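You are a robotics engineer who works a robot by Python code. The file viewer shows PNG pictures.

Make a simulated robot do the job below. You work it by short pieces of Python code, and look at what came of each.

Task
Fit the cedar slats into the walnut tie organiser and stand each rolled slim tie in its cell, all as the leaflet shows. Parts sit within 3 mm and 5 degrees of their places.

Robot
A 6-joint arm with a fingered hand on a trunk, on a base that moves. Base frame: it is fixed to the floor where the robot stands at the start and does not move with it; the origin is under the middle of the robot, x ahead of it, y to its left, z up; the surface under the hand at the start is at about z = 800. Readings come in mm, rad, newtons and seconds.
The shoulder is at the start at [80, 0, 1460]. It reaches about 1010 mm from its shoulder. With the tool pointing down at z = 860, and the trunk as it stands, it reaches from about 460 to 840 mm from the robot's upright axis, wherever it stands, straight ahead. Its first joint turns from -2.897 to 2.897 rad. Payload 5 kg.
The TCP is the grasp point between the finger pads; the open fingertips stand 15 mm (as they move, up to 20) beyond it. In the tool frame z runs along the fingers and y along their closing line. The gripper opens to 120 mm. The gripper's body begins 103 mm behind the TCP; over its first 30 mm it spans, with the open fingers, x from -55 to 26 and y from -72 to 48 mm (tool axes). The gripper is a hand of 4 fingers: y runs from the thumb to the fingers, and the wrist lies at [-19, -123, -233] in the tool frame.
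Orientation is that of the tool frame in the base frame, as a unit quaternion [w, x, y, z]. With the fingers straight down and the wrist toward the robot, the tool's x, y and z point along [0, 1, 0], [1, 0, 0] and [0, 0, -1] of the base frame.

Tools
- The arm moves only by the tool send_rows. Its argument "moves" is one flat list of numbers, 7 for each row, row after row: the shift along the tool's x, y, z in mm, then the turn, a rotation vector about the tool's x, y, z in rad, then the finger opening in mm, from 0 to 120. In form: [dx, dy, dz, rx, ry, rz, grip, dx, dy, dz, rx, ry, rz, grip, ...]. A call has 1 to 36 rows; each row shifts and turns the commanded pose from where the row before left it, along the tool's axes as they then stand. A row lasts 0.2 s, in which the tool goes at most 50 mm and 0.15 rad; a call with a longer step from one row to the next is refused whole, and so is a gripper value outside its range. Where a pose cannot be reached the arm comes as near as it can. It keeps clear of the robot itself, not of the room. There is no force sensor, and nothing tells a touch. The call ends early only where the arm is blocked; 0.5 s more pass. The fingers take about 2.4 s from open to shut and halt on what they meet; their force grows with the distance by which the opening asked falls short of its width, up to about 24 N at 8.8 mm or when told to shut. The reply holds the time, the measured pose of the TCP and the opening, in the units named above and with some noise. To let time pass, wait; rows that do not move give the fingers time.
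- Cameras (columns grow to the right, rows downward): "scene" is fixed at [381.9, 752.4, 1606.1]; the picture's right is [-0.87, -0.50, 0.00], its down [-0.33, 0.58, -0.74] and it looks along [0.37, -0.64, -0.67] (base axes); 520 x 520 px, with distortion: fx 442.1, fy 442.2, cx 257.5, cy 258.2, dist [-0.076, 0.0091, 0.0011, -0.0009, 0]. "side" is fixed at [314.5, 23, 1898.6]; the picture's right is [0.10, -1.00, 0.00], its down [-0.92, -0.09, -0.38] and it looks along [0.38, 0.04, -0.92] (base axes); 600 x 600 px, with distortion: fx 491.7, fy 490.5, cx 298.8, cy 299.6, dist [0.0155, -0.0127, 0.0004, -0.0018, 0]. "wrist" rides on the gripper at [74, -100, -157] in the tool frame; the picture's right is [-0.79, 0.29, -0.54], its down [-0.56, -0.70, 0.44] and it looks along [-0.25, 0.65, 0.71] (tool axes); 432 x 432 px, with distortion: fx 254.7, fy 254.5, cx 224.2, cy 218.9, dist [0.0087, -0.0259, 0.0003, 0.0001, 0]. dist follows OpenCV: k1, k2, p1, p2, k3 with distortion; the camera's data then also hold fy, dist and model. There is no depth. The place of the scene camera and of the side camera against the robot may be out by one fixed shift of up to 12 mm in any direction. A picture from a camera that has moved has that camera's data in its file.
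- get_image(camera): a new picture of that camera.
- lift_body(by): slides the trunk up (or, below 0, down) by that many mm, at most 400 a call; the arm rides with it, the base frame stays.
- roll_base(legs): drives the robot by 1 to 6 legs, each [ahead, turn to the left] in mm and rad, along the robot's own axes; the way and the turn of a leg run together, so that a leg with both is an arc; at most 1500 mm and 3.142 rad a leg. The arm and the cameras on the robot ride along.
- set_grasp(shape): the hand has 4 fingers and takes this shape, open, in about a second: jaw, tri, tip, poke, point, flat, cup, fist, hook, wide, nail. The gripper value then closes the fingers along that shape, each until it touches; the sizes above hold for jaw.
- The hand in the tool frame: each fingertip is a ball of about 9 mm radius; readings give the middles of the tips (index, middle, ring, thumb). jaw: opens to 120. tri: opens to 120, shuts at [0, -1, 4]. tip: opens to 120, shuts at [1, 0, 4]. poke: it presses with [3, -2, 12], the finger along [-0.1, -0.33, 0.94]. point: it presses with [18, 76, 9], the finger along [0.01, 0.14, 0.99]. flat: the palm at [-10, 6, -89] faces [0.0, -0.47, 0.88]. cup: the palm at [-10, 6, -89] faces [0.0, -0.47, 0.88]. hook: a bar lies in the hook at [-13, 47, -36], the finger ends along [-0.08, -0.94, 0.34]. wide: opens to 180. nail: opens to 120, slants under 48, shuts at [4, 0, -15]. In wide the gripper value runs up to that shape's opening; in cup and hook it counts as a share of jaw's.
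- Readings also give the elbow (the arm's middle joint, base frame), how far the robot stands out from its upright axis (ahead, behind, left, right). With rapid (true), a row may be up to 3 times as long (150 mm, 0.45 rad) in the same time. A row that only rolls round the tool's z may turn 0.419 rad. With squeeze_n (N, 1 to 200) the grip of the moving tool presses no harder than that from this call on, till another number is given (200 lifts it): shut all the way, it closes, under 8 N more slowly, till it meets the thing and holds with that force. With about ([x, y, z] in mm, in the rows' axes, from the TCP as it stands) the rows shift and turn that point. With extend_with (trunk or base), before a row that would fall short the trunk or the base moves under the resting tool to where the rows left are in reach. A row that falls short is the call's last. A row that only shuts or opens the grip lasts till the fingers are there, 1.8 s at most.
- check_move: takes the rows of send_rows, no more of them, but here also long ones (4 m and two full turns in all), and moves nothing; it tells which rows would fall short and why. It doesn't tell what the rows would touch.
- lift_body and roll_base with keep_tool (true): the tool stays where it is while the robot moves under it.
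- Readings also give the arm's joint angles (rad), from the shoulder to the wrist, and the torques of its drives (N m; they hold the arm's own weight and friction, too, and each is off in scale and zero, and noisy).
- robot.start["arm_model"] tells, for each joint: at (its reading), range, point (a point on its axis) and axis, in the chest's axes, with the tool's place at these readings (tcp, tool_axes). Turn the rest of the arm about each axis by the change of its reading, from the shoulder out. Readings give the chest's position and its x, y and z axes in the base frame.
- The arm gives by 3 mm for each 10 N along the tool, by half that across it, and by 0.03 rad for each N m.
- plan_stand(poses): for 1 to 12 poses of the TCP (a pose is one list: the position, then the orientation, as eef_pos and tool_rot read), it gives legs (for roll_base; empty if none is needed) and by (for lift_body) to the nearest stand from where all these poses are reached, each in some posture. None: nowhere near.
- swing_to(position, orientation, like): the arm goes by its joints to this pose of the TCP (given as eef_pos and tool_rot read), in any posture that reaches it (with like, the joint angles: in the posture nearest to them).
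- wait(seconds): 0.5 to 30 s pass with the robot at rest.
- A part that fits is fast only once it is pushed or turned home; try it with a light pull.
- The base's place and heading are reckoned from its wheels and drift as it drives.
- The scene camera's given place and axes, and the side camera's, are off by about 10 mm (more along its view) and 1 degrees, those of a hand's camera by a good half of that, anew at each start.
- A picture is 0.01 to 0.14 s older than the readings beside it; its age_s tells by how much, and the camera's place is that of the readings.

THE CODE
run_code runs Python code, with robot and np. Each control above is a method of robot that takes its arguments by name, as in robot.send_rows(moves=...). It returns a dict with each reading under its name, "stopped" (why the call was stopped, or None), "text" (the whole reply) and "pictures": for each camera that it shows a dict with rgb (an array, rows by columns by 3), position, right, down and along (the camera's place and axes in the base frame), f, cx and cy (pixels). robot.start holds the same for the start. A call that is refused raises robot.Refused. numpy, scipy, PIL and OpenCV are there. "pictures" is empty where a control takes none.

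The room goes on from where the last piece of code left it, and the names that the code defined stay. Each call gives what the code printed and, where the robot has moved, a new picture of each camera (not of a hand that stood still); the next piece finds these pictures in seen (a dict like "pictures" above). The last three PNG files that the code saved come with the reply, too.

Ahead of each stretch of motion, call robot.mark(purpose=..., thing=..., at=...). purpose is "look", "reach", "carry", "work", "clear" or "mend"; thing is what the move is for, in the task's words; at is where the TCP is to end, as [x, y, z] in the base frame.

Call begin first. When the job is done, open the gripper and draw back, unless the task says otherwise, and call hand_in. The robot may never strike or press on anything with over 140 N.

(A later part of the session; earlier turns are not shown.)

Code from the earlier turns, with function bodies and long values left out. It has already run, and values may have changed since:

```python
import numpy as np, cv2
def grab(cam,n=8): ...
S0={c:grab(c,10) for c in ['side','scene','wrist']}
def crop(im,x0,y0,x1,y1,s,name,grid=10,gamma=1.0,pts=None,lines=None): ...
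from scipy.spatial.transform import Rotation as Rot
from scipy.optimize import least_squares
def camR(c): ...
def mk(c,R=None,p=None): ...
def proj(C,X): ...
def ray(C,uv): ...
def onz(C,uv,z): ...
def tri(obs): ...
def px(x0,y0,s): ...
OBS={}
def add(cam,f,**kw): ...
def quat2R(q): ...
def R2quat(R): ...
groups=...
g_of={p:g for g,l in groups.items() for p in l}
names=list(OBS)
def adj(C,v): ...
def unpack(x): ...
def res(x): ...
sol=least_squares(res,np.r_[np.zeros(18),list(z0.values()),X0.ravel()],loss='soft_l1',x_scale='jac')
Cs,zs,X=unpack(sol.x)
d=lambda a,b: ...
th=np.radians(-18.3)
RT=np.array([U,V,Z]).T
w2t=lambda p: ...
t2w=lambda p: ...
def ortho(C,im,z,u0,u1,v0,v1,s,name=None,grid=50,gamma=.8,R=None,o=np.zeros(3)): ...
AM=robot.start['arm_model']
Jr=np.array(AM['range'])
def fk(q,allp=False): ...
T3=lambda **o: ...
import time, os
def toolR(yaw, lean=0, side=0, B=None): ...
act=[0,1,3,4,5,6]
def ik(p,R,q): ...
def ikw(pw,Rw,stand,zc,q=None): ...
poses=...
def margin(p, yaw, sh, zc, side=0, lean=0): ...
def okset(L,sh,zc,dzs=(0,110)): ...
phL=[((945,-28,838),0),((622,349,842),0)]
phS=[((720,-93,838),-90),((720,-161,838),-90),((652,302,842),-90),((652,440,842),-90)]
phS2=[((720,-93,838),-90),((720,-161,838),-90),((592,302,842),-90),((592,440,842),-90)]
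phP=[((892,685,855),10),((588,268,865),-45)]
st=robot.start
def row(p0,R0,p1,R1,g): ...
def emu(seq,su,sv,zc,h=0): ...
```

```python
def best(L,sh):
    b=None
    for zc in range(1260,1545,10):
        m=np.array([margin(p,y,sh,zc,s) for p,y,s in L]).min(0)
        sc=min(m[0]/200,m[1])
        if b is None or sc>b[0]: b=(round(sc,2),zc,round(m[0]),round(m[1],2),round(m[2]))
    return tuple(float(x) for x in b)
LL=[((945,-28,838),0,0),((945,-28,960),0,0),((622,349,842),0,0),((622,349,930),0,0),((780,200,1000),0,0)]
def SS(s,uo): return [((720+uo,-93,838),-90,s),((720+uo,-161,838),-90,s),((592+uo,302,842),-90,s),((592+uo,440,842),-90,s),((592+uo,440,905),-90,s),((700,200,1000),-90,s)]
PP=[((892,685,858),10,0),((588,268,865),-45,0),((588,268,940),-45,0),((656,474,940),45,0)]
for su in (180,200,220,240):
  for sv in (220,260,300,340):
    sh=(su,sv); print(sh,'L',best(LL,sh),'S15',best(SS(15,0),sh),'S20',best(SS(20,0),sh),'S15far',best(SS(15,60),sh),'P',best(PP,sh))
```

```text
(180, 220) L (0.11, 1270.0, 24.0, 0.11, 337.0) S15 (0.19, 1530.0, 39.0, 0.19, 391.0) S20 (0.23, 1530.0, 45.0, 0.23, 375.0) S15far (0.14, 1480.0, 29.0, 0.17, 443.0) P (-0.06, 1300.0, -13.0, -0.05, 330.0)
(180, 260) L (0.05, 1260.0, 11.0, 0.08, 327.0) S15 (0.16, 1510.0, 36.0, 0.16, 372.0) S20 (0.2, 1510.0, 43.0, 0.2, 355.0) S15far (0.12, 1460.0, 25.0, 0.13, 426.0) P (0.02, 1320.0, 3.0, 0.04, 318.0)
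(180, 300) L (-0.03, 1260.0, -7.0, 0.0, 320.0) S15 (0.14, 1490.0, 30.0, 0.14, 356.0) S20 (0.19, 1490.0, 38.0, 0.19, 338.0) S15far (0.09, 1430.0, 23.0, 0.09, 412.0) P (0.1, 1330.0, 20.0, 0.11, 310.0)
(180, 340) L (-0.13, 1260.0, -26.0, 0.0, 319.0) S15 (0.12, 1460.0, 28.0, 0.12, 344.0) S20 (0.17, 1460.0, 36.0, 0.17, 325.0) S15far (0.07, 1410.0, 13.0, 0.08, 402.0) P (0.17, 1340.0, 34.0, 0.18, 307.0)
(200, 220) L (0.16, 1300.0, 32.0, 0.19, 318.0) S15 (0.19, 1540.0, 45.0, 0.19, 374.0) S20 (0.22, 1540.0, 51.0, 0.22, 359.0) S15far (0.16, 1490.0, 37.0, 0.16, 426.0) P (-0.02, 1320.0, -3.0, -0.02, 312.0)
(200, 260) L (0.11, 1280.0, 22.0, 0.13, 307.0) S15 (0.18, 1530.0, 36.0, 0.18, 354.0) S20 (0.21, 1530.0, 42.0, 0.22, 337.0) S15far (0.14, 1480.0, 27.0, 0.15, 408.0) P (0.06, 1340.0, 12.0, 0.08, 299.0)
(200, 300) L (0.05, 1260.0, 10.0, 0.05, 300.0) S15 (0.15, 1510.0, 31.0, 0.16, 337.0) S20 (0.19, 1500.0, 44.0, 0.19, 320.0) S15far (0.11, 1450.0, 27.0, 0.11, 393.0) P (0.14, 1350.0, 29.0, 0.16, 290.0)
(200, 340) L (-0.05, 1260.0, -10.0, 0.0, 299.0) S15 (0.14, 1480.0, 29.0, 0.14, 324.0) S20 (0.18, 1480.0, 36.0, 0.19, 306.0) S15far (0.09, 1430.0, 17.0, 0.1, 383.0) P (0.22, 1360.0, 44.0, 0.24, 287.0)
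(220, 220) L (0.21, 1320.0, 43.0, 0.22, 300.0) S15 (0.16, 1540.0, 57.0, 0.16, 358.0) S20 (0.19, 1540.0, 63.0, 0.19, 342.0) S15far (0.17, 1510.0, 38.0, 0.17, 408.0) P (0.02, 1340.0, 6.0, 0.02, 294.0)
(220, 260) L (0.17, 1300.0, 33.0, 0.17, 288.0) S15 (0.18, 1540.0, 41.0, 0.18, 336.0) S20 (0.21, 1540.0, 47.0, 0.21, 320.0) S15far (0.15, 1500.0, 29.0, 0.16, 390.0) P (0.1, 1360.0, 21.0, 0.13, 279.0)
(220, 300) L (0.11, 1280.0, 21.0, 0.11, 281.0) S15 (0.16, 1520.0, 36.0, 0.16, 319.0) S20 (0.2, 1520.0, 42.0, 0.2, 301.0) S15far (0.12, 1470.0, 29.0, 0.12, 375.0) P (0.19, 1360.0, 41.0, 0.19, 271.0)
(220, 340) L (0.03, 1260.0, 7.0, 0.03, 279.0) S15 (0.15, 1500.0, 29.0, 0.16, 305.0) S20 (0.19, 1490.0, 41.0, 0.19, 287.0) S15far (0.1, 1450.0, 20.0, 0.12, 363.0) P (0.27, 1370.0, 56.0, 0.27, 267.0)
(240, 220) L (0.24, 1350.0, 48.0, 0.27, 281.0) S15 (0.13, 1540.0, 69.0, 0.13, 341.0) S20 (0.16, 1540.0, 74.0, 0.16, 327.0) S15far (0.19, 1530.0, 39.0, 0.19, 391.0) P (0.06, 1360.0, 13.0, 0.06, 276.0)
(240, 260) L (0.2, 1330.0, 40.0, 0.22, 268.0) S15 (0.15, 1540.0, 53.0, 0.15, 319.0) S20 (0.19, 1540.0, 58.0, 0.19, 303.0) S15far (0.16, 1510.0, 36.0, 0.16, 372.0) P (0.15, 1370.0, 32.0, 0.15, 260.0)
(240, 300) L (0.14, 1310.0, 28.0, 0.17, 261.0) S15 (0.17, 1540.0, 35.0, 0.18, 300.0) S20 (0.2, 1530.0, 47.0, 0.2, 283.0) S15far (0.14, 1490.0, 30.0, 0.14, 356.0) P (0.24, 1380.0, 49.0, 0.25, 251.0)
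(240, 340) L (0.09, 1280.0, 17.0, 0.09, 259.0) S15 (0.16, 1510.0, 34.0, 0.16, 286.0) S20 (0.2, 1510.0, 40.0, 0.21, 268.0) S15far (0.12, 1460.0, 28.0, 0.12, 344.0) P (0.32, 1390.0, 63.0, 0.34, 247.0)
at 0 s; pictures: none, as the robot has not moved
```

```python
hT=np.radians(12); bt=np.array([228-80*np.cos(hT),265-80*np.sin(hT),0]); bw=t2w(bt); a1=np.arctan2(bw[1],bw[0]); Ld=np.hypot(*bw[:2]); a2=th+hT-a1
print(bw,a1,Ld,a2)
LOG=[]
def snap(tag,r,n=6):
    d=dict(tag=tag,r={k:v for k,v in r.items() if k not in('pictures',)})
    for c in ['wrist','side','scene']: d[c]=grab(c,n if c=='wrist' else 3)
    LOG.append(d); return d
LOG.append(dict(tag='start',r={k:v for k,v in robot.start.items() if k!='pictures'},**S0))
robot.mark(purpose='reach',thing='long cedar slat',at=[float(a) for a in t2w([945,-28,838])])
r=robot.set_grasp(shape='tri'); print(r['text']); d1=snap('tri',r)
r=robot.roll_base(legs=[[0,float(a1)]]); print(r['text']); d2=snap('leg1',r)
r=robot.roll_base(legs=[[float(Ld),0]]); print(r['text']); d3=snap('leg2',r)
r=robot.roll_base(legs=[[0,float(a2)]]); print(r['text']); d4=snap('leg3',r)
crop(d2['wrist']['f32'],0,0,432,432,2.5,'a.png',grid=20)
crop(d3['wrist']['f32'],0,0,432,432,2.5,'b.png',grid=20)
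crop(d2['scene']['f32'],260,40,520,300,4,'c.png',grid=20)
```

```text
[220.16 188.79   0.  ] 0.7088292446616703 290.0184818844444 -0.818784987537313
time_s: 0.9
eef_pos: [501.0, -321.7, 1138.2]
tool_rot: [0.0, 0.707, 0.707, 0.001]
gripper_width: 118.6
shape: tri
fingertips: [[11.0, 68.5, 4.5], [-11.0, 68.7, 5.1], [-32.7, -8.5, -62.5], [0.0, -70.6, 1.8]]
joint angles: [0.852, 0.482, 0.0, 2.035, 0.522, -2.0, -0.504]
joint torques: [1.01, 22.43, 1.26, 2.99, 0.4, 1.45, 0.05]
elbow: [227.6, -168.6, 1117.9]
trunk travel left (down, up): [-739.0, 101.0]
robot x, y, heading: [0.7, 1.6, 0.003]
stands out: [593.0, 296.0, 338.0, 395.0]
chest position: [0.1, 0.3, 1461.4]
chest axes: [[1.0, 0.0, 0.0], [0.0, 1.0, 0.0001], [0.0, -0.0001, 1.0]]
time_s: 3.7
eef_pos: [586.8, 104.6, 1136.9]
tool_rot: [0.0, 0.4, 0.917, 0.0]
gripper_width: 118.6
shape: tri
fingertips: [[11.0, 68.5, 4.5], [-10.8, 69.3, 5.6], [-32.8, -8.0, -64.3], [0.0, -70.6, 1.8]]
joint angles: [0.853, 0.482, 0.0, 2.035, 0.522, -2.0, -0.506]
joint torques: [0.85, 22.42, 1.74, 4.01, 0.61, 1.44, 0.24]
elbow: [279.4, 30.3, 1119.3]
trunk travel left (down, up): [-739.0, 101.0]
robot x, y, heading: [1.9, -3.4, 0.75]
stands out: [593.0, 296.0, 338.0, 396.0]
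chest position: [0.4, -0.0, 1461.4]
chest axes: [[0.7323, 0.681, 0.0001], [-0.681, 0.7323, 0.0004], [0.0002, -0.0004, 1.0]]
time_s: 6.2
eef_pos: [795.8, 301.1, 1137.5]
tool_rot: [0.0, 0.398, 0.917, 0.0]
gripper_width: 118.6
shape: tri
fingertips: [[11.0, 68.5, 4.5], [-10.8, 69.3, 5.6], [-32.8, -8.0, -64.3], [0.0, -70.6, 1.8]]
joint angles: [0.853, 0.482, 0.0, 2.035, 0.522, -2.0, -0.506]
joint torques: [0.85, 21.53, 1.49, 3.78, 0.44, 1.34, 0.12]
elbow: [491.1, 226.1, 1117.8]
trunk travel left (down, up): [-739.0, 101.0]
robot x, y, heading: [210.9, 192.2, 0.746]
stands out: [594.0, 296.0, 338.0, 396.0]
chest position: [210.5, 194.3, 1460.8]
chest axes: [[0.7319, 0.6814, -0.0008], [-0.6814, 0.7319, 0.0002], [0.0007, 0.0004, 1.0]]
time_s: 9.2
eef_pos: [686.5, -162.6, 1137.4]
tool_rot: [0.0, 0.732, 0.681, 0.0]
gripper_width: 118.6
shape: tri
fingertips: [[11.0, 68.5, 4.5], [-10.8, 69.3, 5.6], [-32.8, -8.0, -64.3], [0.0, -70.6, 1.8]]
joint angles: [0.852, 0.482, 0.0, 2.035, 0.522, -2.0, -0.506]
joint torques: [1.23, 23.08, 1.25, 3.76, 0.37, 1.39, 0.12]
elbow: [423.9, 12.0, 1118.6]
trunk travel left (down, up): [-740.0, 100.0]
robot x, y, heading: [211.4, 192.3, -0.071]
stands out: [593.0, 296.0, 338.0, 395.0]
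chest position: [210.6, 194.7, 1460.5]
chest axes: [[0.9974, -0.0718, -0.0002], [0.0718, 0.9974, -0.0001], [0.0002, 0.0001, 1.0]]
at 9 s; pictures: scene, wrist, side, a.png, b.png, c.png
```

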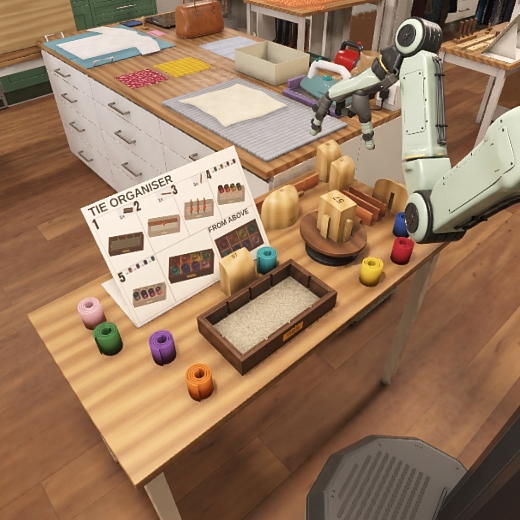

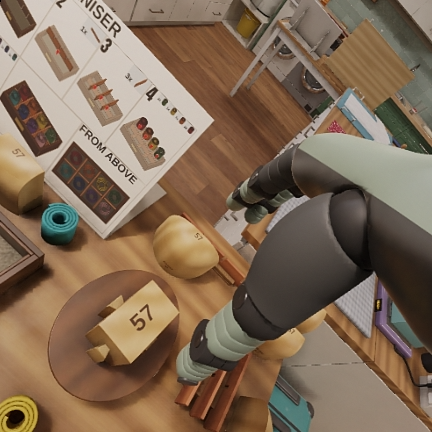

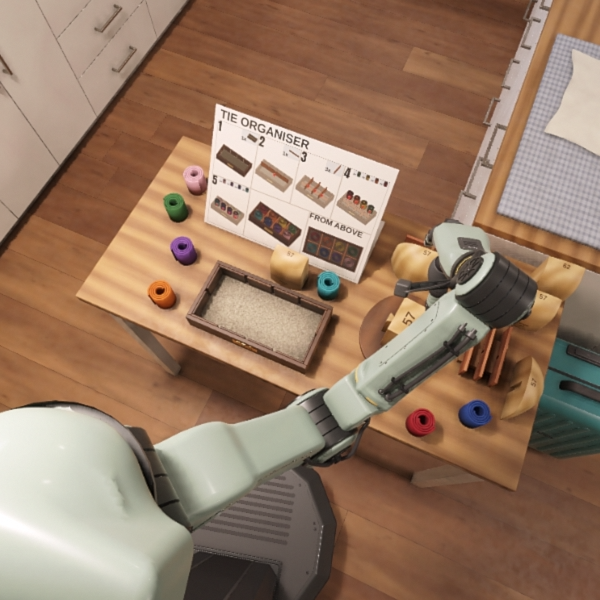

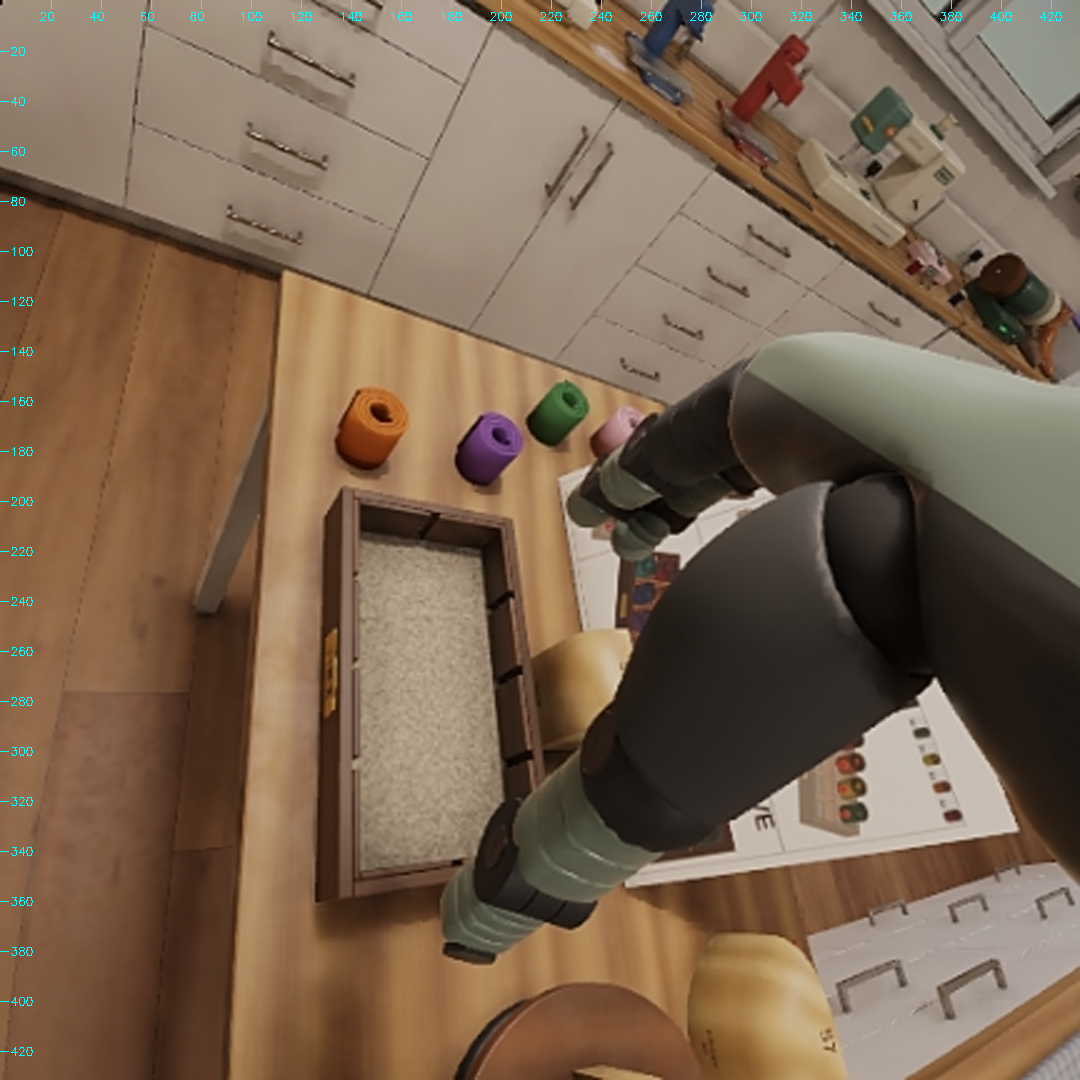

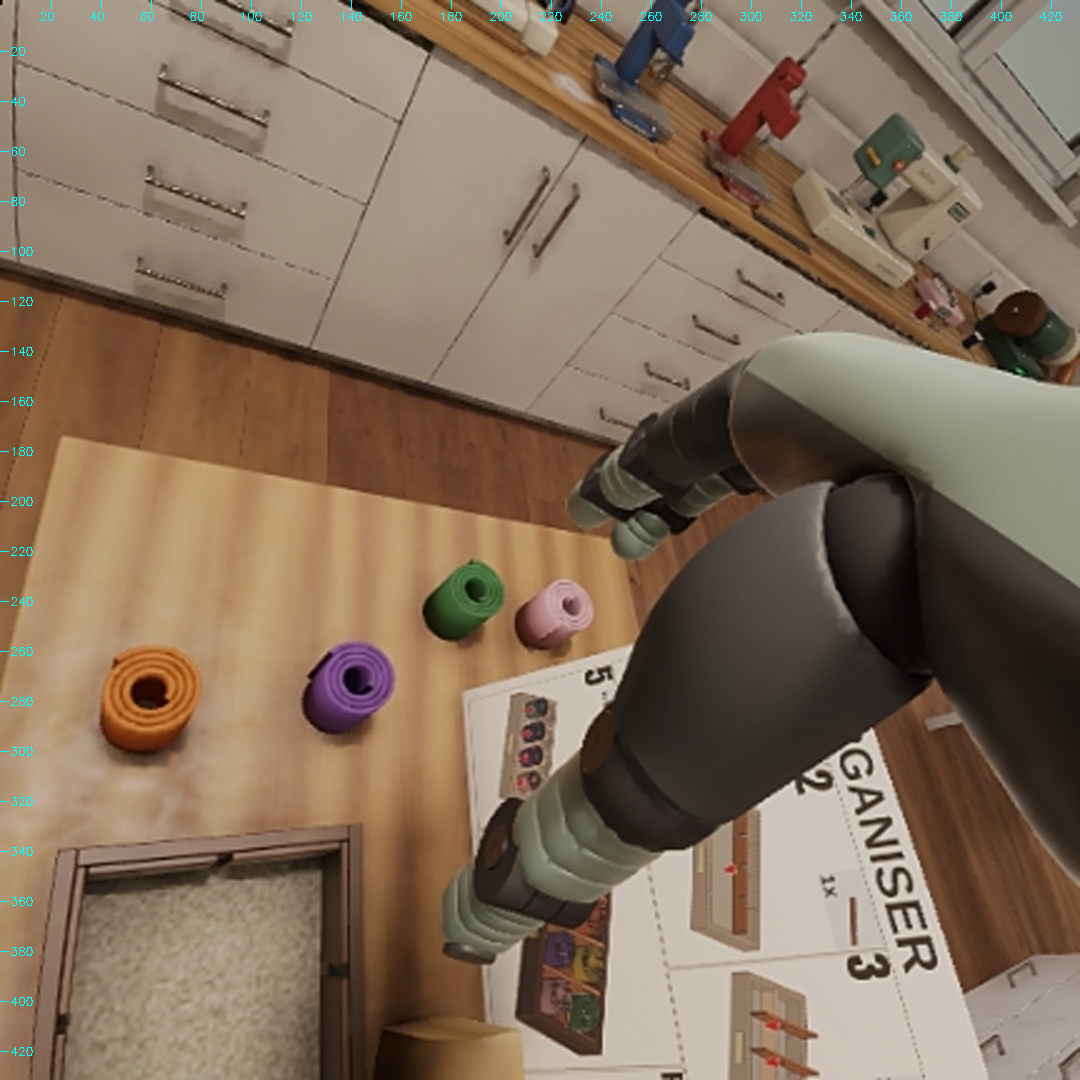

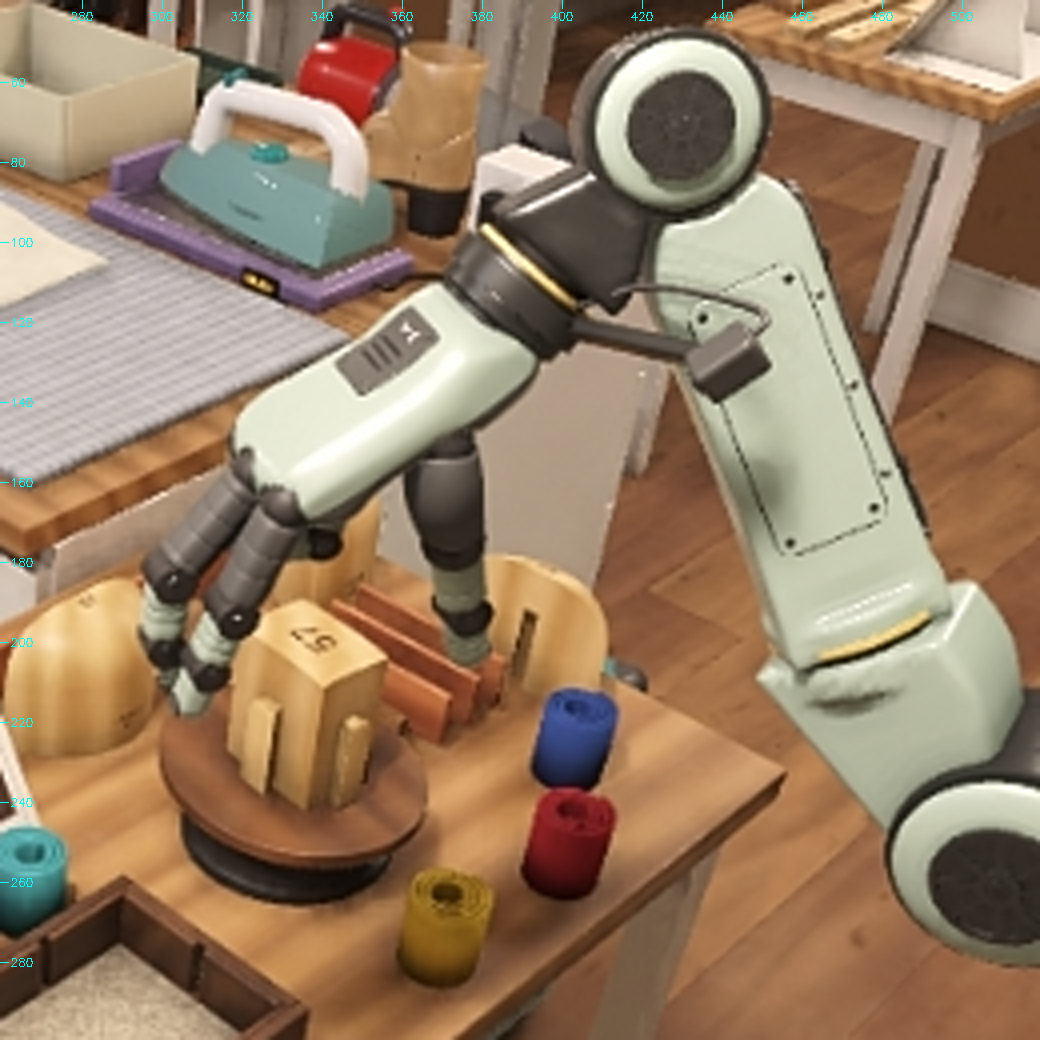

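```python
crop(d3['wrist']['f32'],5,320,165,432,7,'a.png',gamma=.6)
crop(d2['wrist']['f32'],115,185,230,370,7,'b.png',gamma=.6)
crop(d4['wrist']['f32'],0,100,260,432,4,'c.png',gamma=.7,grid=20)
```

```text
at 9 s; pictures: a.png, b.png, c.png
```

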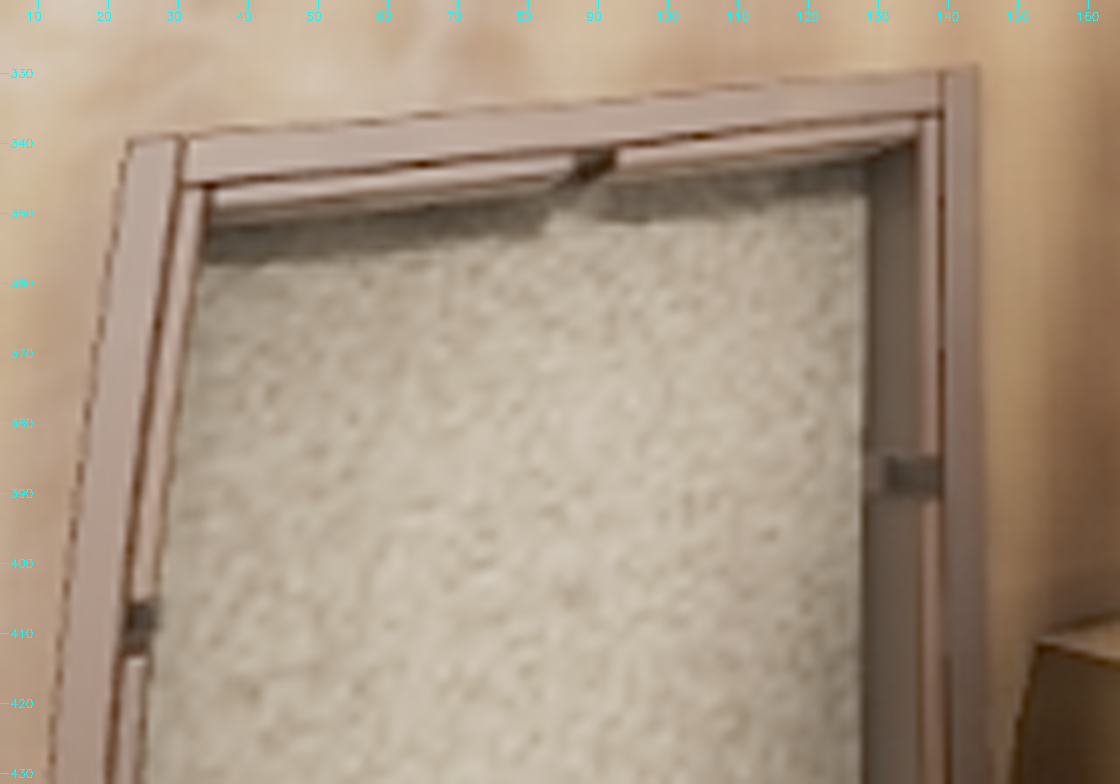

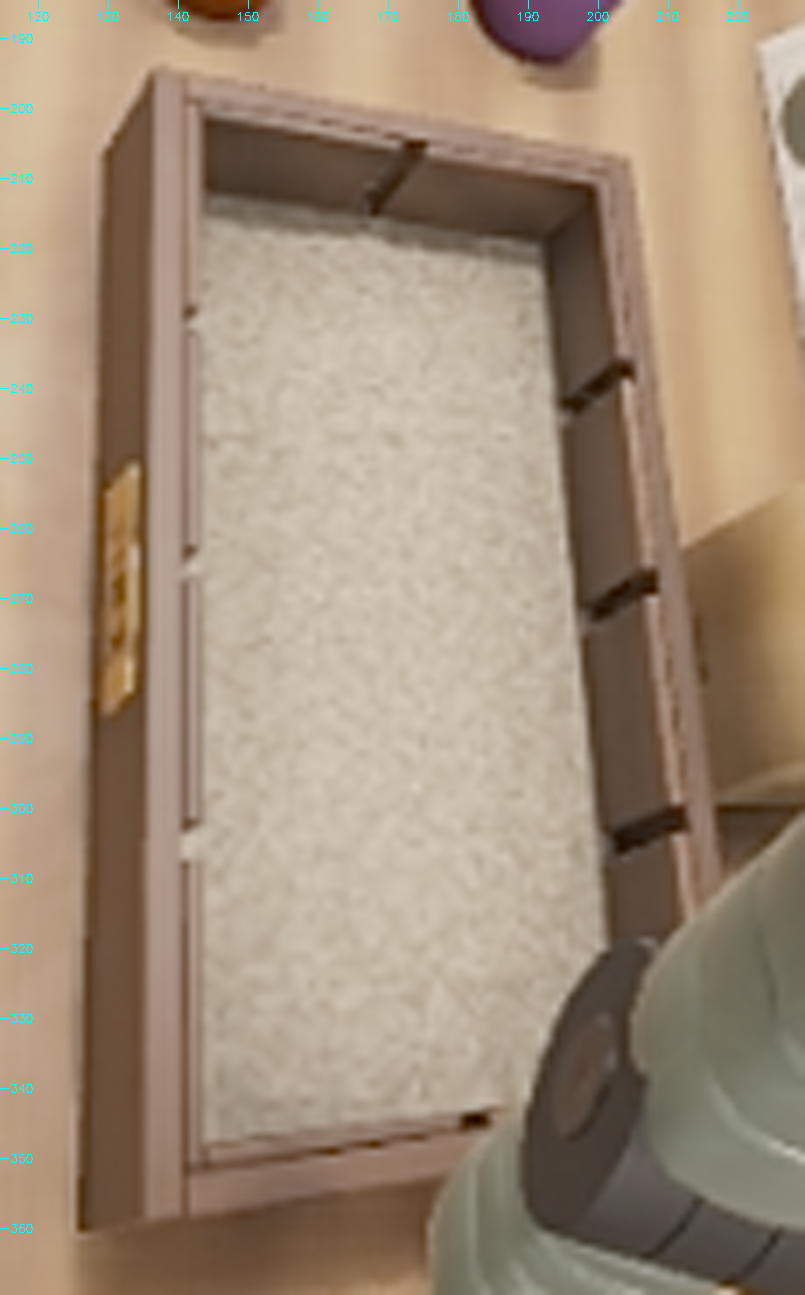

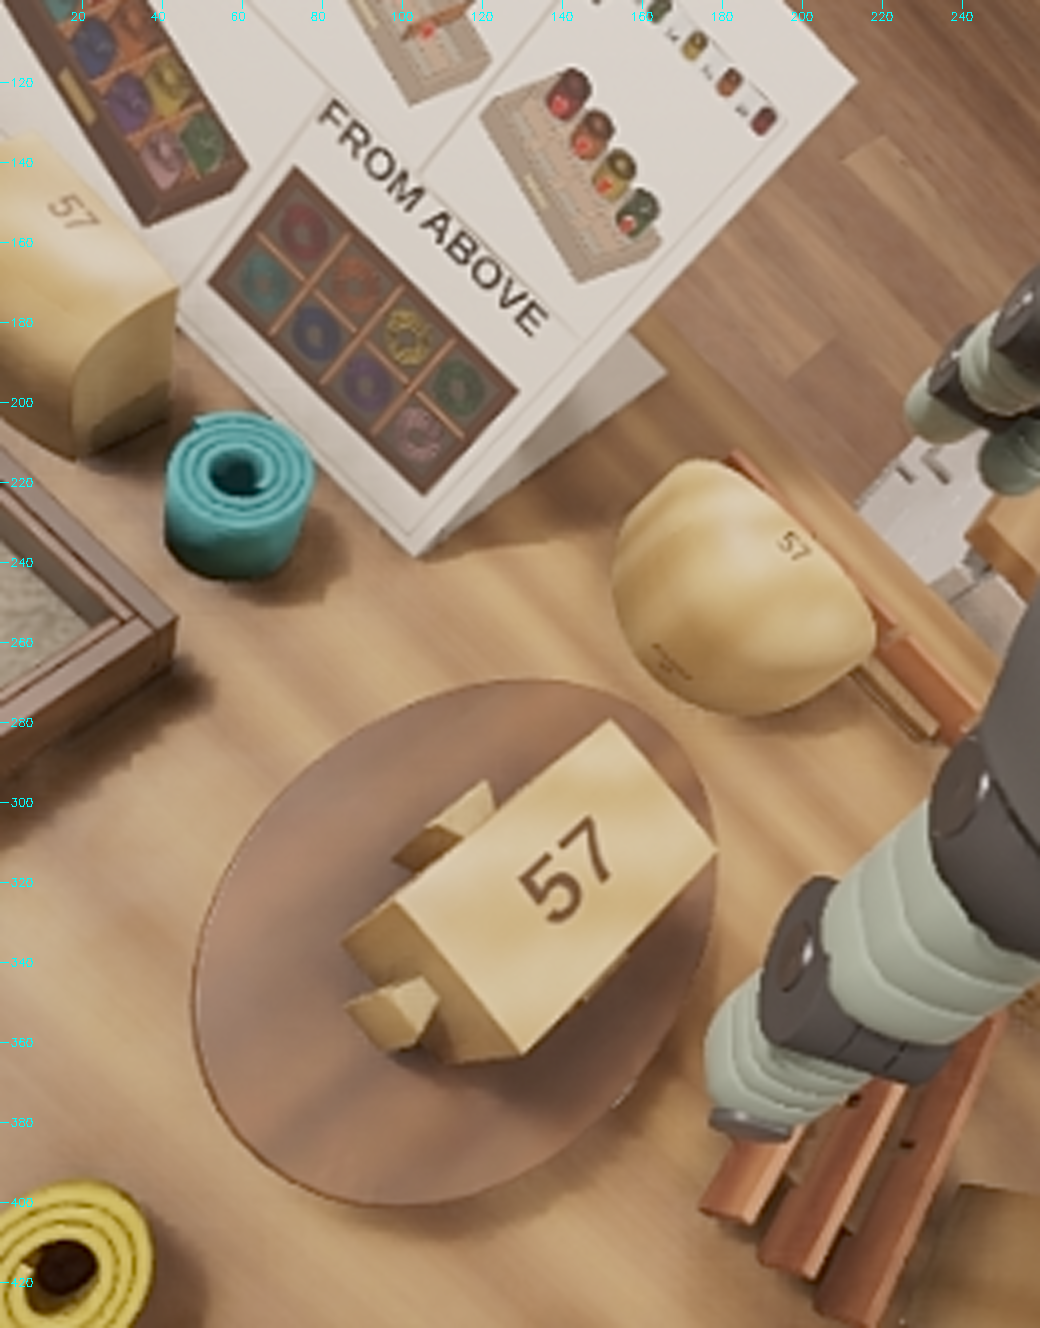

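```python
VW={'side':dict(c=S0['side'],kind='side'),'scene':dict(c=S0['scene'],kind='scene'),'wrist':dict(c=S0['wrist'],kind='wrist',base=0),
    'w2':dict(c=d2['wrist'],kind='wrist',base=1),'w3':dict(c=d3['wrist'],kind='wrist',base=2),'w4':dict(c=d4['wrist'],kind='wrist',base=3)}
for v in VW.values(): v['C0']=mk(v['c'])
add('w3',px(5,320,7),bFL=(128,140),bBL=(976,65))
add('w2',px(115,185,7),bFL=(155,72),bBL=(631,158),bFR=(145,1220),bFRb=(78,1232),bFLb=(104,150))
add('w4',px(0,100,4),kBL=(610,719),kBR=(718,851),kFR=(523,1054),kFL=(395,900),bBR=(178,618),teal=(234,474),lfTR=(858,81),lfBR=(415,556),yellow=(65,1268),LL=(735,452),n2=(895,631),s1F=(746,1221),s2F=(806,1273),s3F=(863,1323))
add('w2',px(0,0,2.5),orange=(381,411),purple=(500,435),green=(569,399),tFL=(282,270),lfBL=(558,477),lfTR=(1019,832),lfBR=(625,886))
add('w3',px(0,0,2.5),orange=(149,690),purple=(357,679),green=(476,590),pink=(570,605),tFL=(62,436),lfBL=(464,691))
def camof(v,par):
    C=dict(v['C0'])
    if v['kind']!='wrist': return adj(C,par[v['kind']])
    m=par['mount']; R=C['R']@Rot.from_rotvec(m[:3]).as_matrix(); p=C['p']+C['R']@m[3:]
    b=v.get('base',3)
    if b<3:
        o=par['b%d'%b]; Rb=Rot.from_rotvec([0,0,o[2]]).as_matrix(); c=np.array([[0,0,0],[0,0,0],[211,194,0]][b])
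        R=Rb@R; p=Rb@(p-c)+c+[o[0],o[1],0]
    if 'jit' in v and v['jit'] in par:
        j=par[v['jit']]; R=Rot.from_rotvec(j[:3]).as_matrix()@R; p=p+j[3:]
    C['R']=R;C['p']=p; return C
def solve(par,free,resf,**kw):
    sz=[np.size(par[k]) for k in free]; off=np.r_[0,np.cumsum(sz)]
    def un(x):
        q=dict(par)
        for k,a,b in zip(free,off[:-1],off[1:]): q[k]=x[a:b].reshape(np.shape(par[k])) if np.ndim(par[k]) else x[a]
        return q
    x0=np.concatenate([np.ravel(par[k]) for k in free]).astype(float)
    s=least_squares(lambda x:resf(un(x)),x0,x_scale='jac',loss=kw.pop('loss','soft_l1'),**kw)
    try: sd=un(np.sqrt(np.diag(np.linalg.inv(s.jac.T@s.jac))))
    except Exception: sd=None
    return un(s.x),sd,s
PAR=dict(side=sol.x[:6].copy(),scene=sol.x[6:12].copy(),mount=np.zeros(6),b0=np.zeros(3),b1=np.zeros(3),b2=np.zeros(3),X=X.copy(),zs=np.array(list(zs.values())))
for k,v in VW.items():
    if v['kind']=='wrist': v['jit']='j'+k; PAR['j'+k]=np.zeros(6)
gi={g:i for i,g in enumerate(groups)}
def respts(q):
    r=[]
    for vn,v in VW.items():
        idx=[i for i,k in enumerate(names) if vn in OBS[k]]
        if idx: r.append(((proj(camof(v,q),q['X'][idx])-np.array([OBS[names[i]][vn] for i in idx]))/.4).ravel())
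    r.append(np.array([(q['X'][i,2]-q['zs'][gi[g_of[k]]])/.5 for i,k in enumerate(names) if k in g_of]))
    return np.concatenate(r)
def prior(q):
    r=[q['side']/[.012,.012,.012,12,12,12],q['scene']/[.012,.012,.012,12,12,12],q['mount']/[.006,.006,.006,3.5,3.5,3.5],q['b0']/[8,8,.02],q['b1']/[8,8,.02],q['b2']/[3,3,.02],[(q['zs'][0]-800)/4]]
    r+=[q[v['jit']]/[.0007,.0007,.0007,.4,.4,.4] for v in VW.values() if 'jit' in v]
    return np.concatenate(r)
PAR,sd,s=solve(PAR,list(PAR),lambda q:np.r_[respts(q),prior(q)])
for k in PAR:
    if k!='X': print(k,PAR[k]*([57.3]*3+[1]*3 if len(PAR[k])==6 and k!='zs' else [1,1,57.3] if len(PAR[k])==3 else 1),sd[k])
PT=dict(zip(names,PAR['X']))
for k in names: print(k,w2t(PT[k]).round(1),[(c,(proj(camof(VW[c],PAR),PT[k])[0]-uv).round(1).tolist()) for c,uv in OBS[k].items()])
```

```text
side [-0.02  0.27  0.15  5.66  4.84 -2.6 ] [0.   0.   0.   4.25 3.68 5.75]
scene [ 0.1  -0.16  0.39 -1.49  2.66  5.97] [0.   0.   0.   4.92 5.62 5.11]
mount [-0.03  0.15 -0.14  0.22  2.03  0.34] [0.   0.   0.   3.   3.24 2.65]
b0 [-3.78 -0.52  0.13] [1.88 2.25 0.  ]
b1 [-3.56  0.89 -1.05] [2.58 2.99 0.  ]
b2 [ 1.38 -0.53 -0.92] [2.43 2.43 0.  ]
zs [800.88 854.1  859.37 850.23 846.03 963.8 ] [3.41 3.34 3.27 3.5  3.78 3.02]
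jwrist [ 0.01  0.    0.   -0.01 -0.   -0.17] [0.   0.   0.   0.4  0.4  0.42]
jw2 [ 0.   -0.01 -0.   -0.01  0.    0.05] [0.   0.   0.   0.4  0.4  0.38]
jw3 [ 0.    0.01  0.    0.02 -0.01 -0.02] [0.   0.   0.   0.4  0.4  0.39]
jw4 [-0.01  0.01  0.   -0.01  0.    0.12] [0.  0.  0.  0.4 0.4 0.4]
kBL [735.7  85.2 964. ] [('side', [-0.3, -0.2]), ('scene', [-0.1, -0.0]), ('wrist', [0.1, 0.3]), ('w4', [-0.1, 0.1])]
kBR [728.6  29.3 963.9] [('side', [-0.0, -0.3]), ('scene', [0.3, -0.1]), ('wrist', [0.3, 0.3]), ('w4', [-0.6, -0.1])]
kFR [649.1  38.9 963.8] [('side', [0.3, -0.0]), ('scene', [0.3, -0.3]), ('wrist', [-0.1, 0.2]), ('w4', [-0.2, -0.3])]
kFL [655.7  94.1 963.5] [('side', [-0.1, 0.2]), ('scene', [0.2, -0.4]), ('wrist', [-0.1, -0.2]), ('w4', [0.1, -0.0])]
s1B [814.9 -93.5 850.2] [('side', [0.0, 0.0])]
s1F [679.3 -95.7 850.4] [('side', [-0.1, 0.3]), ('scene', [0.4, 0.3]), ('wrist', [0.0, 0.1]), ('w4', [0.1, -0.5])]
s2B [ 816.7 -127.1  850.1] [('side', [0.3, 0.0]), ('scene', [0.3, 0.1]), ('wrist', [-0.1, -0.6])]
s2F [ 679.7 -129.4  850.3] [('side', [-0.1, -0.0]), ('scene', [0.1, 0.1]), ('wrist', [-0.3, 0.2]), ('w4', [0.3, -0.1])]
s3B [ 816.8 -161.2  850.1] [('side', [0.1, -0.2]), ('scene', [0.5, -0.2]), ('wrist', [-0.2, -0.1])]
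s3F [ 679.9 -162.6  850.2] [('side', [-0.1, -0.9]), ('scene', [-0.3, 0.8]), ('wrist', [-0.2, 0.1]), ('w4', [0.7, 0.3])]
LR [ 940.5 -145.9  846.1] [('side', [0.1, 0.1]), ('scene', [-0.2, 0.4])]
LL [948.2 129.8 846. ] [('side', [0.2, -0.1]), ('w4', [-0.2, -0.0])]
n1 [942.9  61.6 846. ] [('side', [0.0, 0.0])]
n2 [941.8  -6.4 845.9] [('side', [0.0, 0.2]), ('wrist', [-0.3, -0.2]), ('w4', [0.7, -0.1])]
n3 [941.3 -76.  846. ] [('side', [-0.1, 0.5]), ('scene', [-0.3, -0.2]), ('wrist', [0.1, -0.1])]
red [540.  -45.8 859.3] [('side', [0.2, 0.2]), ('scene', [-0.3, -0.1]), ('wrist', [-0.1, -0.0])]
blue [ 604.  -144.1  859.5] [('side', [0.0, -0.2]), ('scene', [-0.2, 0.1]), ('wrist', [-0.1, 0.3])]
yellow [546.8  84.2 859.2] [('scene', [-0.5, 0.1]), ('side', [0.5, -0.7]), ('wrist', [0.3, -0.2]), ('w4', [-0.5, 1.1])]
teal [748.5 255.9 859.4] [('scene', [0.5, 0.3]), ('wrist', [-0.1, 0.1]), ('side', [-0.5, 0.2]), ('w4', [0.8, -0.4])]
bBR [696.6 222.2 854.2] [('wrist', [0.6, 0.1]), ('side', [0.1, -0.2]), ('scene', [0.1, 0.4]), ('w4', [-0.4, -0.0])]
lfTR [ 949.2  194.5 1065.4] [('wrist', [0.1, -0.1]), ('side', [0.0, 0.2]), ('scene', [-0.3, -0.2]), ('w4', [-0.1, 0.5]), ('w2', [0.1, -0.2])]
lfBR [798.8 196.6 803.2] [('wrist', [-0.2, -0.1]), ('side', [-0.0, -0.4]), ('w4', [0.2, 0.1]), ('w2', [-0.3, 0.1])]
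bBL [697.  516.1 854.1] [('side', [-0.1, -0.1]), ('scene', [-0.2, -0.5]), ('w3', [-0.1, 0.0]), ('w2', [-0.6, 0.1])]
bFR [541.2 221.7 854. ] [('side', [-0.3, 0.5]), ('scene', [-0.2, -0.8]), ('w2', [0.0, 0.0])]
bFL [539.9 515.2 854.1] [('side', [-0.0, -0.2]), ('scene', [0.4, 0.1]), ('w3', [0.2, 0.0]), ('w2', [-0.3, -0.1])]
bFRb [541.1 221.5 801.1] [('side', [0.3, 0.4]), ('scene', [-0.3, 0.6]), ('w2', [0.1, -0.0])]
bFLb [541.  516.8 801.3] [('side', [0.1, 0.4]), ('scene', [-0.5, 0.9]), ('w2', [0.2, 0.6])]
lfTL [ 951.7  616.7 1065.7] [('side', [-0.0, -0.0]), ('scene', [0.0, 0.0])]
lfBL [799.4 617.3 806.3] [('side', [-0.1, -0.3]), ('scene', [-0.1, 0.0]), ('w2', [0.3, 0.0]), ('w3', [-0.7, 0.3])]
tBL [1020.6  803.   800.8] [('side', [-0.1, 0.1]), ('scene', [-0.1, -0.2])]
tFL [493.4 802.8 800.5] [('side', [0.2, 0.2]), ('scene', [-0.1, -0.4]), ('w2', [0.5, -0.4]), ('w3', [-0.3, -0.2])]
pink [887.9 683.8 859.5] [('side', [-0.0, 0.0]), ('scene', [-0.1, 0.5]), ('w3', [0.2, 0.3])]
green [791.8 688.9 859.3] [('side', [0.1, -0.0]), ('scene', [0.1, -0.0]), ('w2', [0.3, -0.1]), ('w3', [-0.2, -0.1])]
purple [693.  609.2 859.3] [('side', [-0.0, -0.2]), ('scene', [0.4, 0.2]), ('w2', [0.1, -0.1]), ('w3', [0.1, 0.0])]
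orange [570.7 598.8 859.4] [('side', [-0.1, -0.1]), ('scene', [0.4, 0.0]), ('w2', [-0.4, 0.2]), ('w3', [0.3, -0.1])]
tFR [ 494.3 -276.1  800.8] [('side', [-0.4, 0.2]), ('scene', [0.2, -1.5]), ('wrist', [0.1, -0.1])]
at 9 s; pictures: none, as the robot has not moved
```

```python
from scipy.interpolate import CubicSpline, PchipInterpolator
from scipy.spatial.transform import Slerp
def orth(M): U_,_,Vt=np.linalg.svd(M); return U_@Vt
Rt0=orth(np.array(robot.start['chest axes']).T@np.array(AM['tool_axes']).T)
MNT=Rt0.T@camR(S0['wrist']); MNTp=Rt0.T@(S0['wrist']['position']-np.array(robot.start['eef_pos'])); print(MNTp)
def toolpose(d):
    R=camR(d['wrist'])@MNT.T; return np.array(d['r']['eef_pos'],float),R
for d in LOG:
    p,R=toolpose(d); print(d['tag'],R.T@(d['wrist']['position']-p),Rot.from_matrix(R.T@quat2R(d['r']['tool_rot'])).as_rotvec()*1000)
CMD=dict(zip('pR',toolpose(d4))); CMD['g']=120.
def plan(wps,vmax=45,wmax=.13,rnd=40,ease=(1.5,2.5),start=None,vend=None):
    # wps: list of (p world,R,grip); polyline with rounded corners, eased speed
    s0=start or CMD
    Ps=[np.array(s0['p'],float)]+[np.array(w[0],float) for w in wps]; Rs=[s0['R']]+[w[1] for w in wps]; Gs=[s0['g']]+[w[2] for w in wps]
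    seg=[max(np.linalg.norm(Ps[i+1]-Ps[i])/(wps[i][3] if len(wps[i])>3 else vmax),np.linalg.norm(Rot.from_matrix(Rs[i].T@Rs[i+1]).as_rotvec())/wmax,1e-3) for i in range(len(wps))]
    S=np.r_[0,np.cumsum(seg)]; Ps=np.array(Ps); sl=Slerp(S,Rot.from_matrix(Rs))
    lin=lambda s:np.array([np.interp(s,S,Ps[:,k]) for k in range(3)])
    def pos(s):
        for i in range(1,len(S)-1):
            la=np.linalg.norm(Ps[i]-Ps[i-1]);lb=np.linalg.norm(Ps[i+1]-Ps[i]); rr=rnd[i-1] if np.ndim(rnd) else rnd
            a=seg[i-1]*min(.5,rr/max(la,1e-6)); b=seg[i]*min(.5,rr/max(lb,1e-6))
            if S[i]-a<s<S[i]+b:
                t=(s-S[i]+a)/(a+b); return (1-t)**2*lin(S[i]-a)+2*t*(1-t)*Ps[i]+t*t*lin(S[i]+b)
        return lin(s)
    n=int(np.ceil(S[-1]+sum(ease)/2-1e-6)); n=max(n,1)
    while True:
        tt=np.linspace(0,n,n*40+1); vv=np.minimum(1,np.minimum((tt+1e-3)/max(ease[0],1e-3),(n-tt+1e-3)/max(ease[1],1e-3)))
        ss=np.r_[0,np.cumsum((vv[1:]+vv[:-1])/2)]; ss=ss/ss[-1]*S[-1]; sk=np.clip(ss[40::40],0,S[-1])
        out=[(pos(s),sl(s).as_matrix(),float(np.interp(s,S,Gs))) for s in sk]
        rows=[];p,R=s0['p'],s0['R']
        for p1,R1,g in out: rows.append(row(p,R,p1,R1,round(g,2))); p,R=p1,R1
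        rows=np.array(rows)
        if np.linalg.norm(rows[:,:3],axis=1).max()<49.5 and np.linalg.norm(rows[:,3:6],axis=1).max()<.148: return rows,out
        n+=1
def chk(rows):
    return robot.check_move(moves=[float(a) for a in np.ravel(rows)])['text'].split('\n')[0]
def show(r):
    print('t',r['time_s'],'tcp(table)',w2t(r['eef_pos']).round(1),'err',w2t(np.array(r['eef_pos'])-CMD['p']).round(1),'rot err mrad',(w2t(Rot.from_matrix(quat2R(r['tool_rot'])@CMD['R'].T).as_rotvec())*1000).round(1),'w',r['gripper_width'],'stopped',r['stopped'])
    print('  tips',r['fingertips'],'q',r['joint angles'],'chest z',r['chest position'][2],'tq',r['joint torques'])
def go(wps,check=True,extra=None,sq=None,**kw):
    rows,out=plan(wps,**kw)
    if extra is not None: rows=np.vstack([rows,extra])
    assert len(rows)<=36,len(rows)
    if check:
        t=chk(rows)
        if 'every row is in reach' not in t: print(t); raise RuntimeError('not in reach')
    a=dict(moves=[float(x) for x in rows.ravel()])
    if sq: a['squeeze_n']=sq
    r=robot.send_rows(**a); CMD.update(p=out[-1][0],R=out[-1][1],g=float(rows[-1,6])); print(len(rows),'rows'); show(r); return r
yawL=np.degrees(np.arctan2(*(w2t(PT['LL'])-w2t(PT['LR']))[1::-1]))-90; print(yawL)
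robot.mark(purpose='reach',thing='long cedar slat',at=[float(a) for a in t2w([942,-29,838])])
r=go([(t2w([930,-29,1110]),toolR(yawL),30)]); d5=snap('overL',r)
```

```text
[  73.74  -99.37 -157.45]
start [  73.74  -99.37 -157.45] [-1.31  1.91  0.2 ]
tri [  73.69  -99.35 -157.48] [-1.04  2.05 -0.11]
leg1 [  72.96 -100.76 -158.9 ] [0.41 0.81 1.47]
leg2 [  71.84 -100.39 -158.22] [-0.01  1.67 -1.61]
leg3 [  72.95  -99.26 -158.72] [ 0.39  1.09 -1.16]
-1.6004121070869104
8 rows
t 11.2 tcp(table) [ 929.8  -28.2 1107.7] err [-0.2  0.8 -2.3] rot err mrad [-0.4  2.8  6.3] w 32.1 stopped None
  tips [[11.8, 24.9, 4.6], [-12.1, 24.9, 5.3], [-32.8, -8.0, -64.3], [-0.1, -28.2, 3.7]] q [0.737, 0.906, 0.0, 1.084, 0.276, -1.405, -0.429] chest z 1460.5 tq [1.14, 33.32, 0.93, 6.56, 0.49, 1.58, 0.19]
at 11 s; pictures: scene, wrist, side
```

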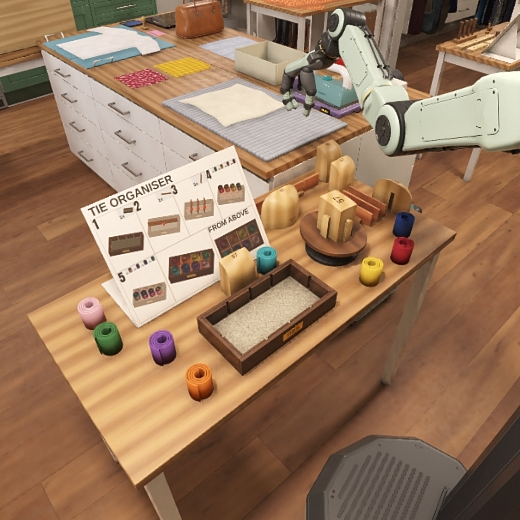

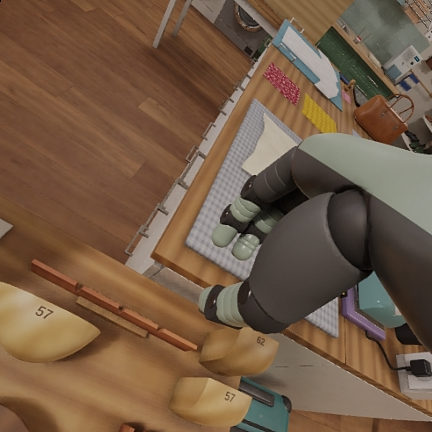

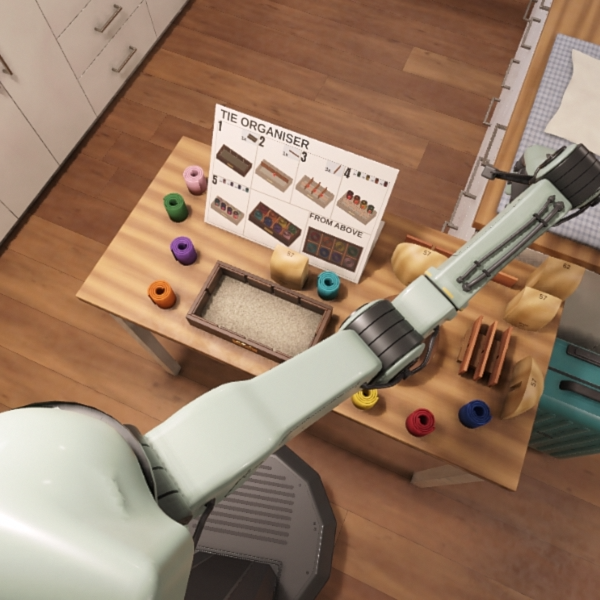

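```python
for i in range(4):
    p=robot.get_image(camera='wrist')['pictures']['wrist']; print(p['position'],p['along']*1000,p['age_s'])
print(d5['wrist']['position'],seen['wrist']['position'],r['pictures']['wrist']['position'] if r['pictures'] else None)
for d in LOG:
    rr=d['r']; Rc=np.array(rr['chest axes']).T; pc=np.array(rr['chest position']); pf,Rf=fk(np.array(rr['joint angles']))
    Rt=camR(d['wrist'])@MNT.T
    print(d['tag'],'eef-fk',Rc.T@(rr['eef_pos']-pc)-pf,'cam-fk',Rc.T@(d['wrist']['position']-Rt@MNTp-pc)-pf,'rot',Rot.from_matrix(Rc.T@Rt@Rf.T).as_rotvec()*1000,Rot.from_matrix(Rc.T@quat2R(rr['tool_rot'])@Rf.T).as_rotvec()*1000)
crop(d5['wrist']['f32'],15,240,215,370,6,'a.png',gamma=.7)
crop(d5['wrist']['f32'],180,180,300,340,7,'b.png',gamma=.6)
crop(d5['scene']['f32'],265,10,385,130,9,'c.png',gamma=.8)
```

```text
[ 806.9 -216.7 1266.4] [ 528.8 -456.  -715.9] 0.045
[ 806.9 -216.7 1266.4] [ 528.8 -456.  -715.9] 0.045
[ 806.9 -216.7 1266.4] [ 528.8 -456.  -715.9] 0.045
[ 806.9 -216.7 1266.4] [ 528.8 -456.  -715.9] 0.045
[ 806.9 -216.7 1266.4] [ 806.9 -216.7 1266.4] None
start eef-fk [-0.4  -0.72 -0.57] cam-fk [-0.4  -0.72 -0.57] rot [-1.51  0.04  0.66] [ 0.41 -1.27  0.46]
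tri eef-fk [-0.43 -0.72 -0.62] cam-fk [-0.41 -0.78 -0.59] rot [-1.65 -0.13  0.35] [ 0.41 -1.17  0.46]
leg1 eef-fk [-0.36 -1.06 -1.86] cam-fk [-1.75 -1.83 -0.4 ] rot [-0.93 -0.06  0.37] [-0.12  0.35 -1.1 ]
leg2 eef-fk [ 0.44  1.09 -0.28] cam-fk [-0.59 -0.81  0.49] rot [-1.57 -0.54  0.39] [ 0.1  -0.55  2.  ]
leg3 eef-fk [-0.92 -0.78 -0.47] cam-fk [-0.81 -1.57  0.8 ] rot [-0.69 -0.34 -2.58] [ 0.4   0.05 -1.43]
overL eef-fk [-1.38  0.03 -2.01] cam-fk [ 0.11 -0.72 -0.92] rot [-0.21  1.19  0.96] [0.74 0.97 1.73]
at 11 s; pictures: a.png, b.png, c.png
```

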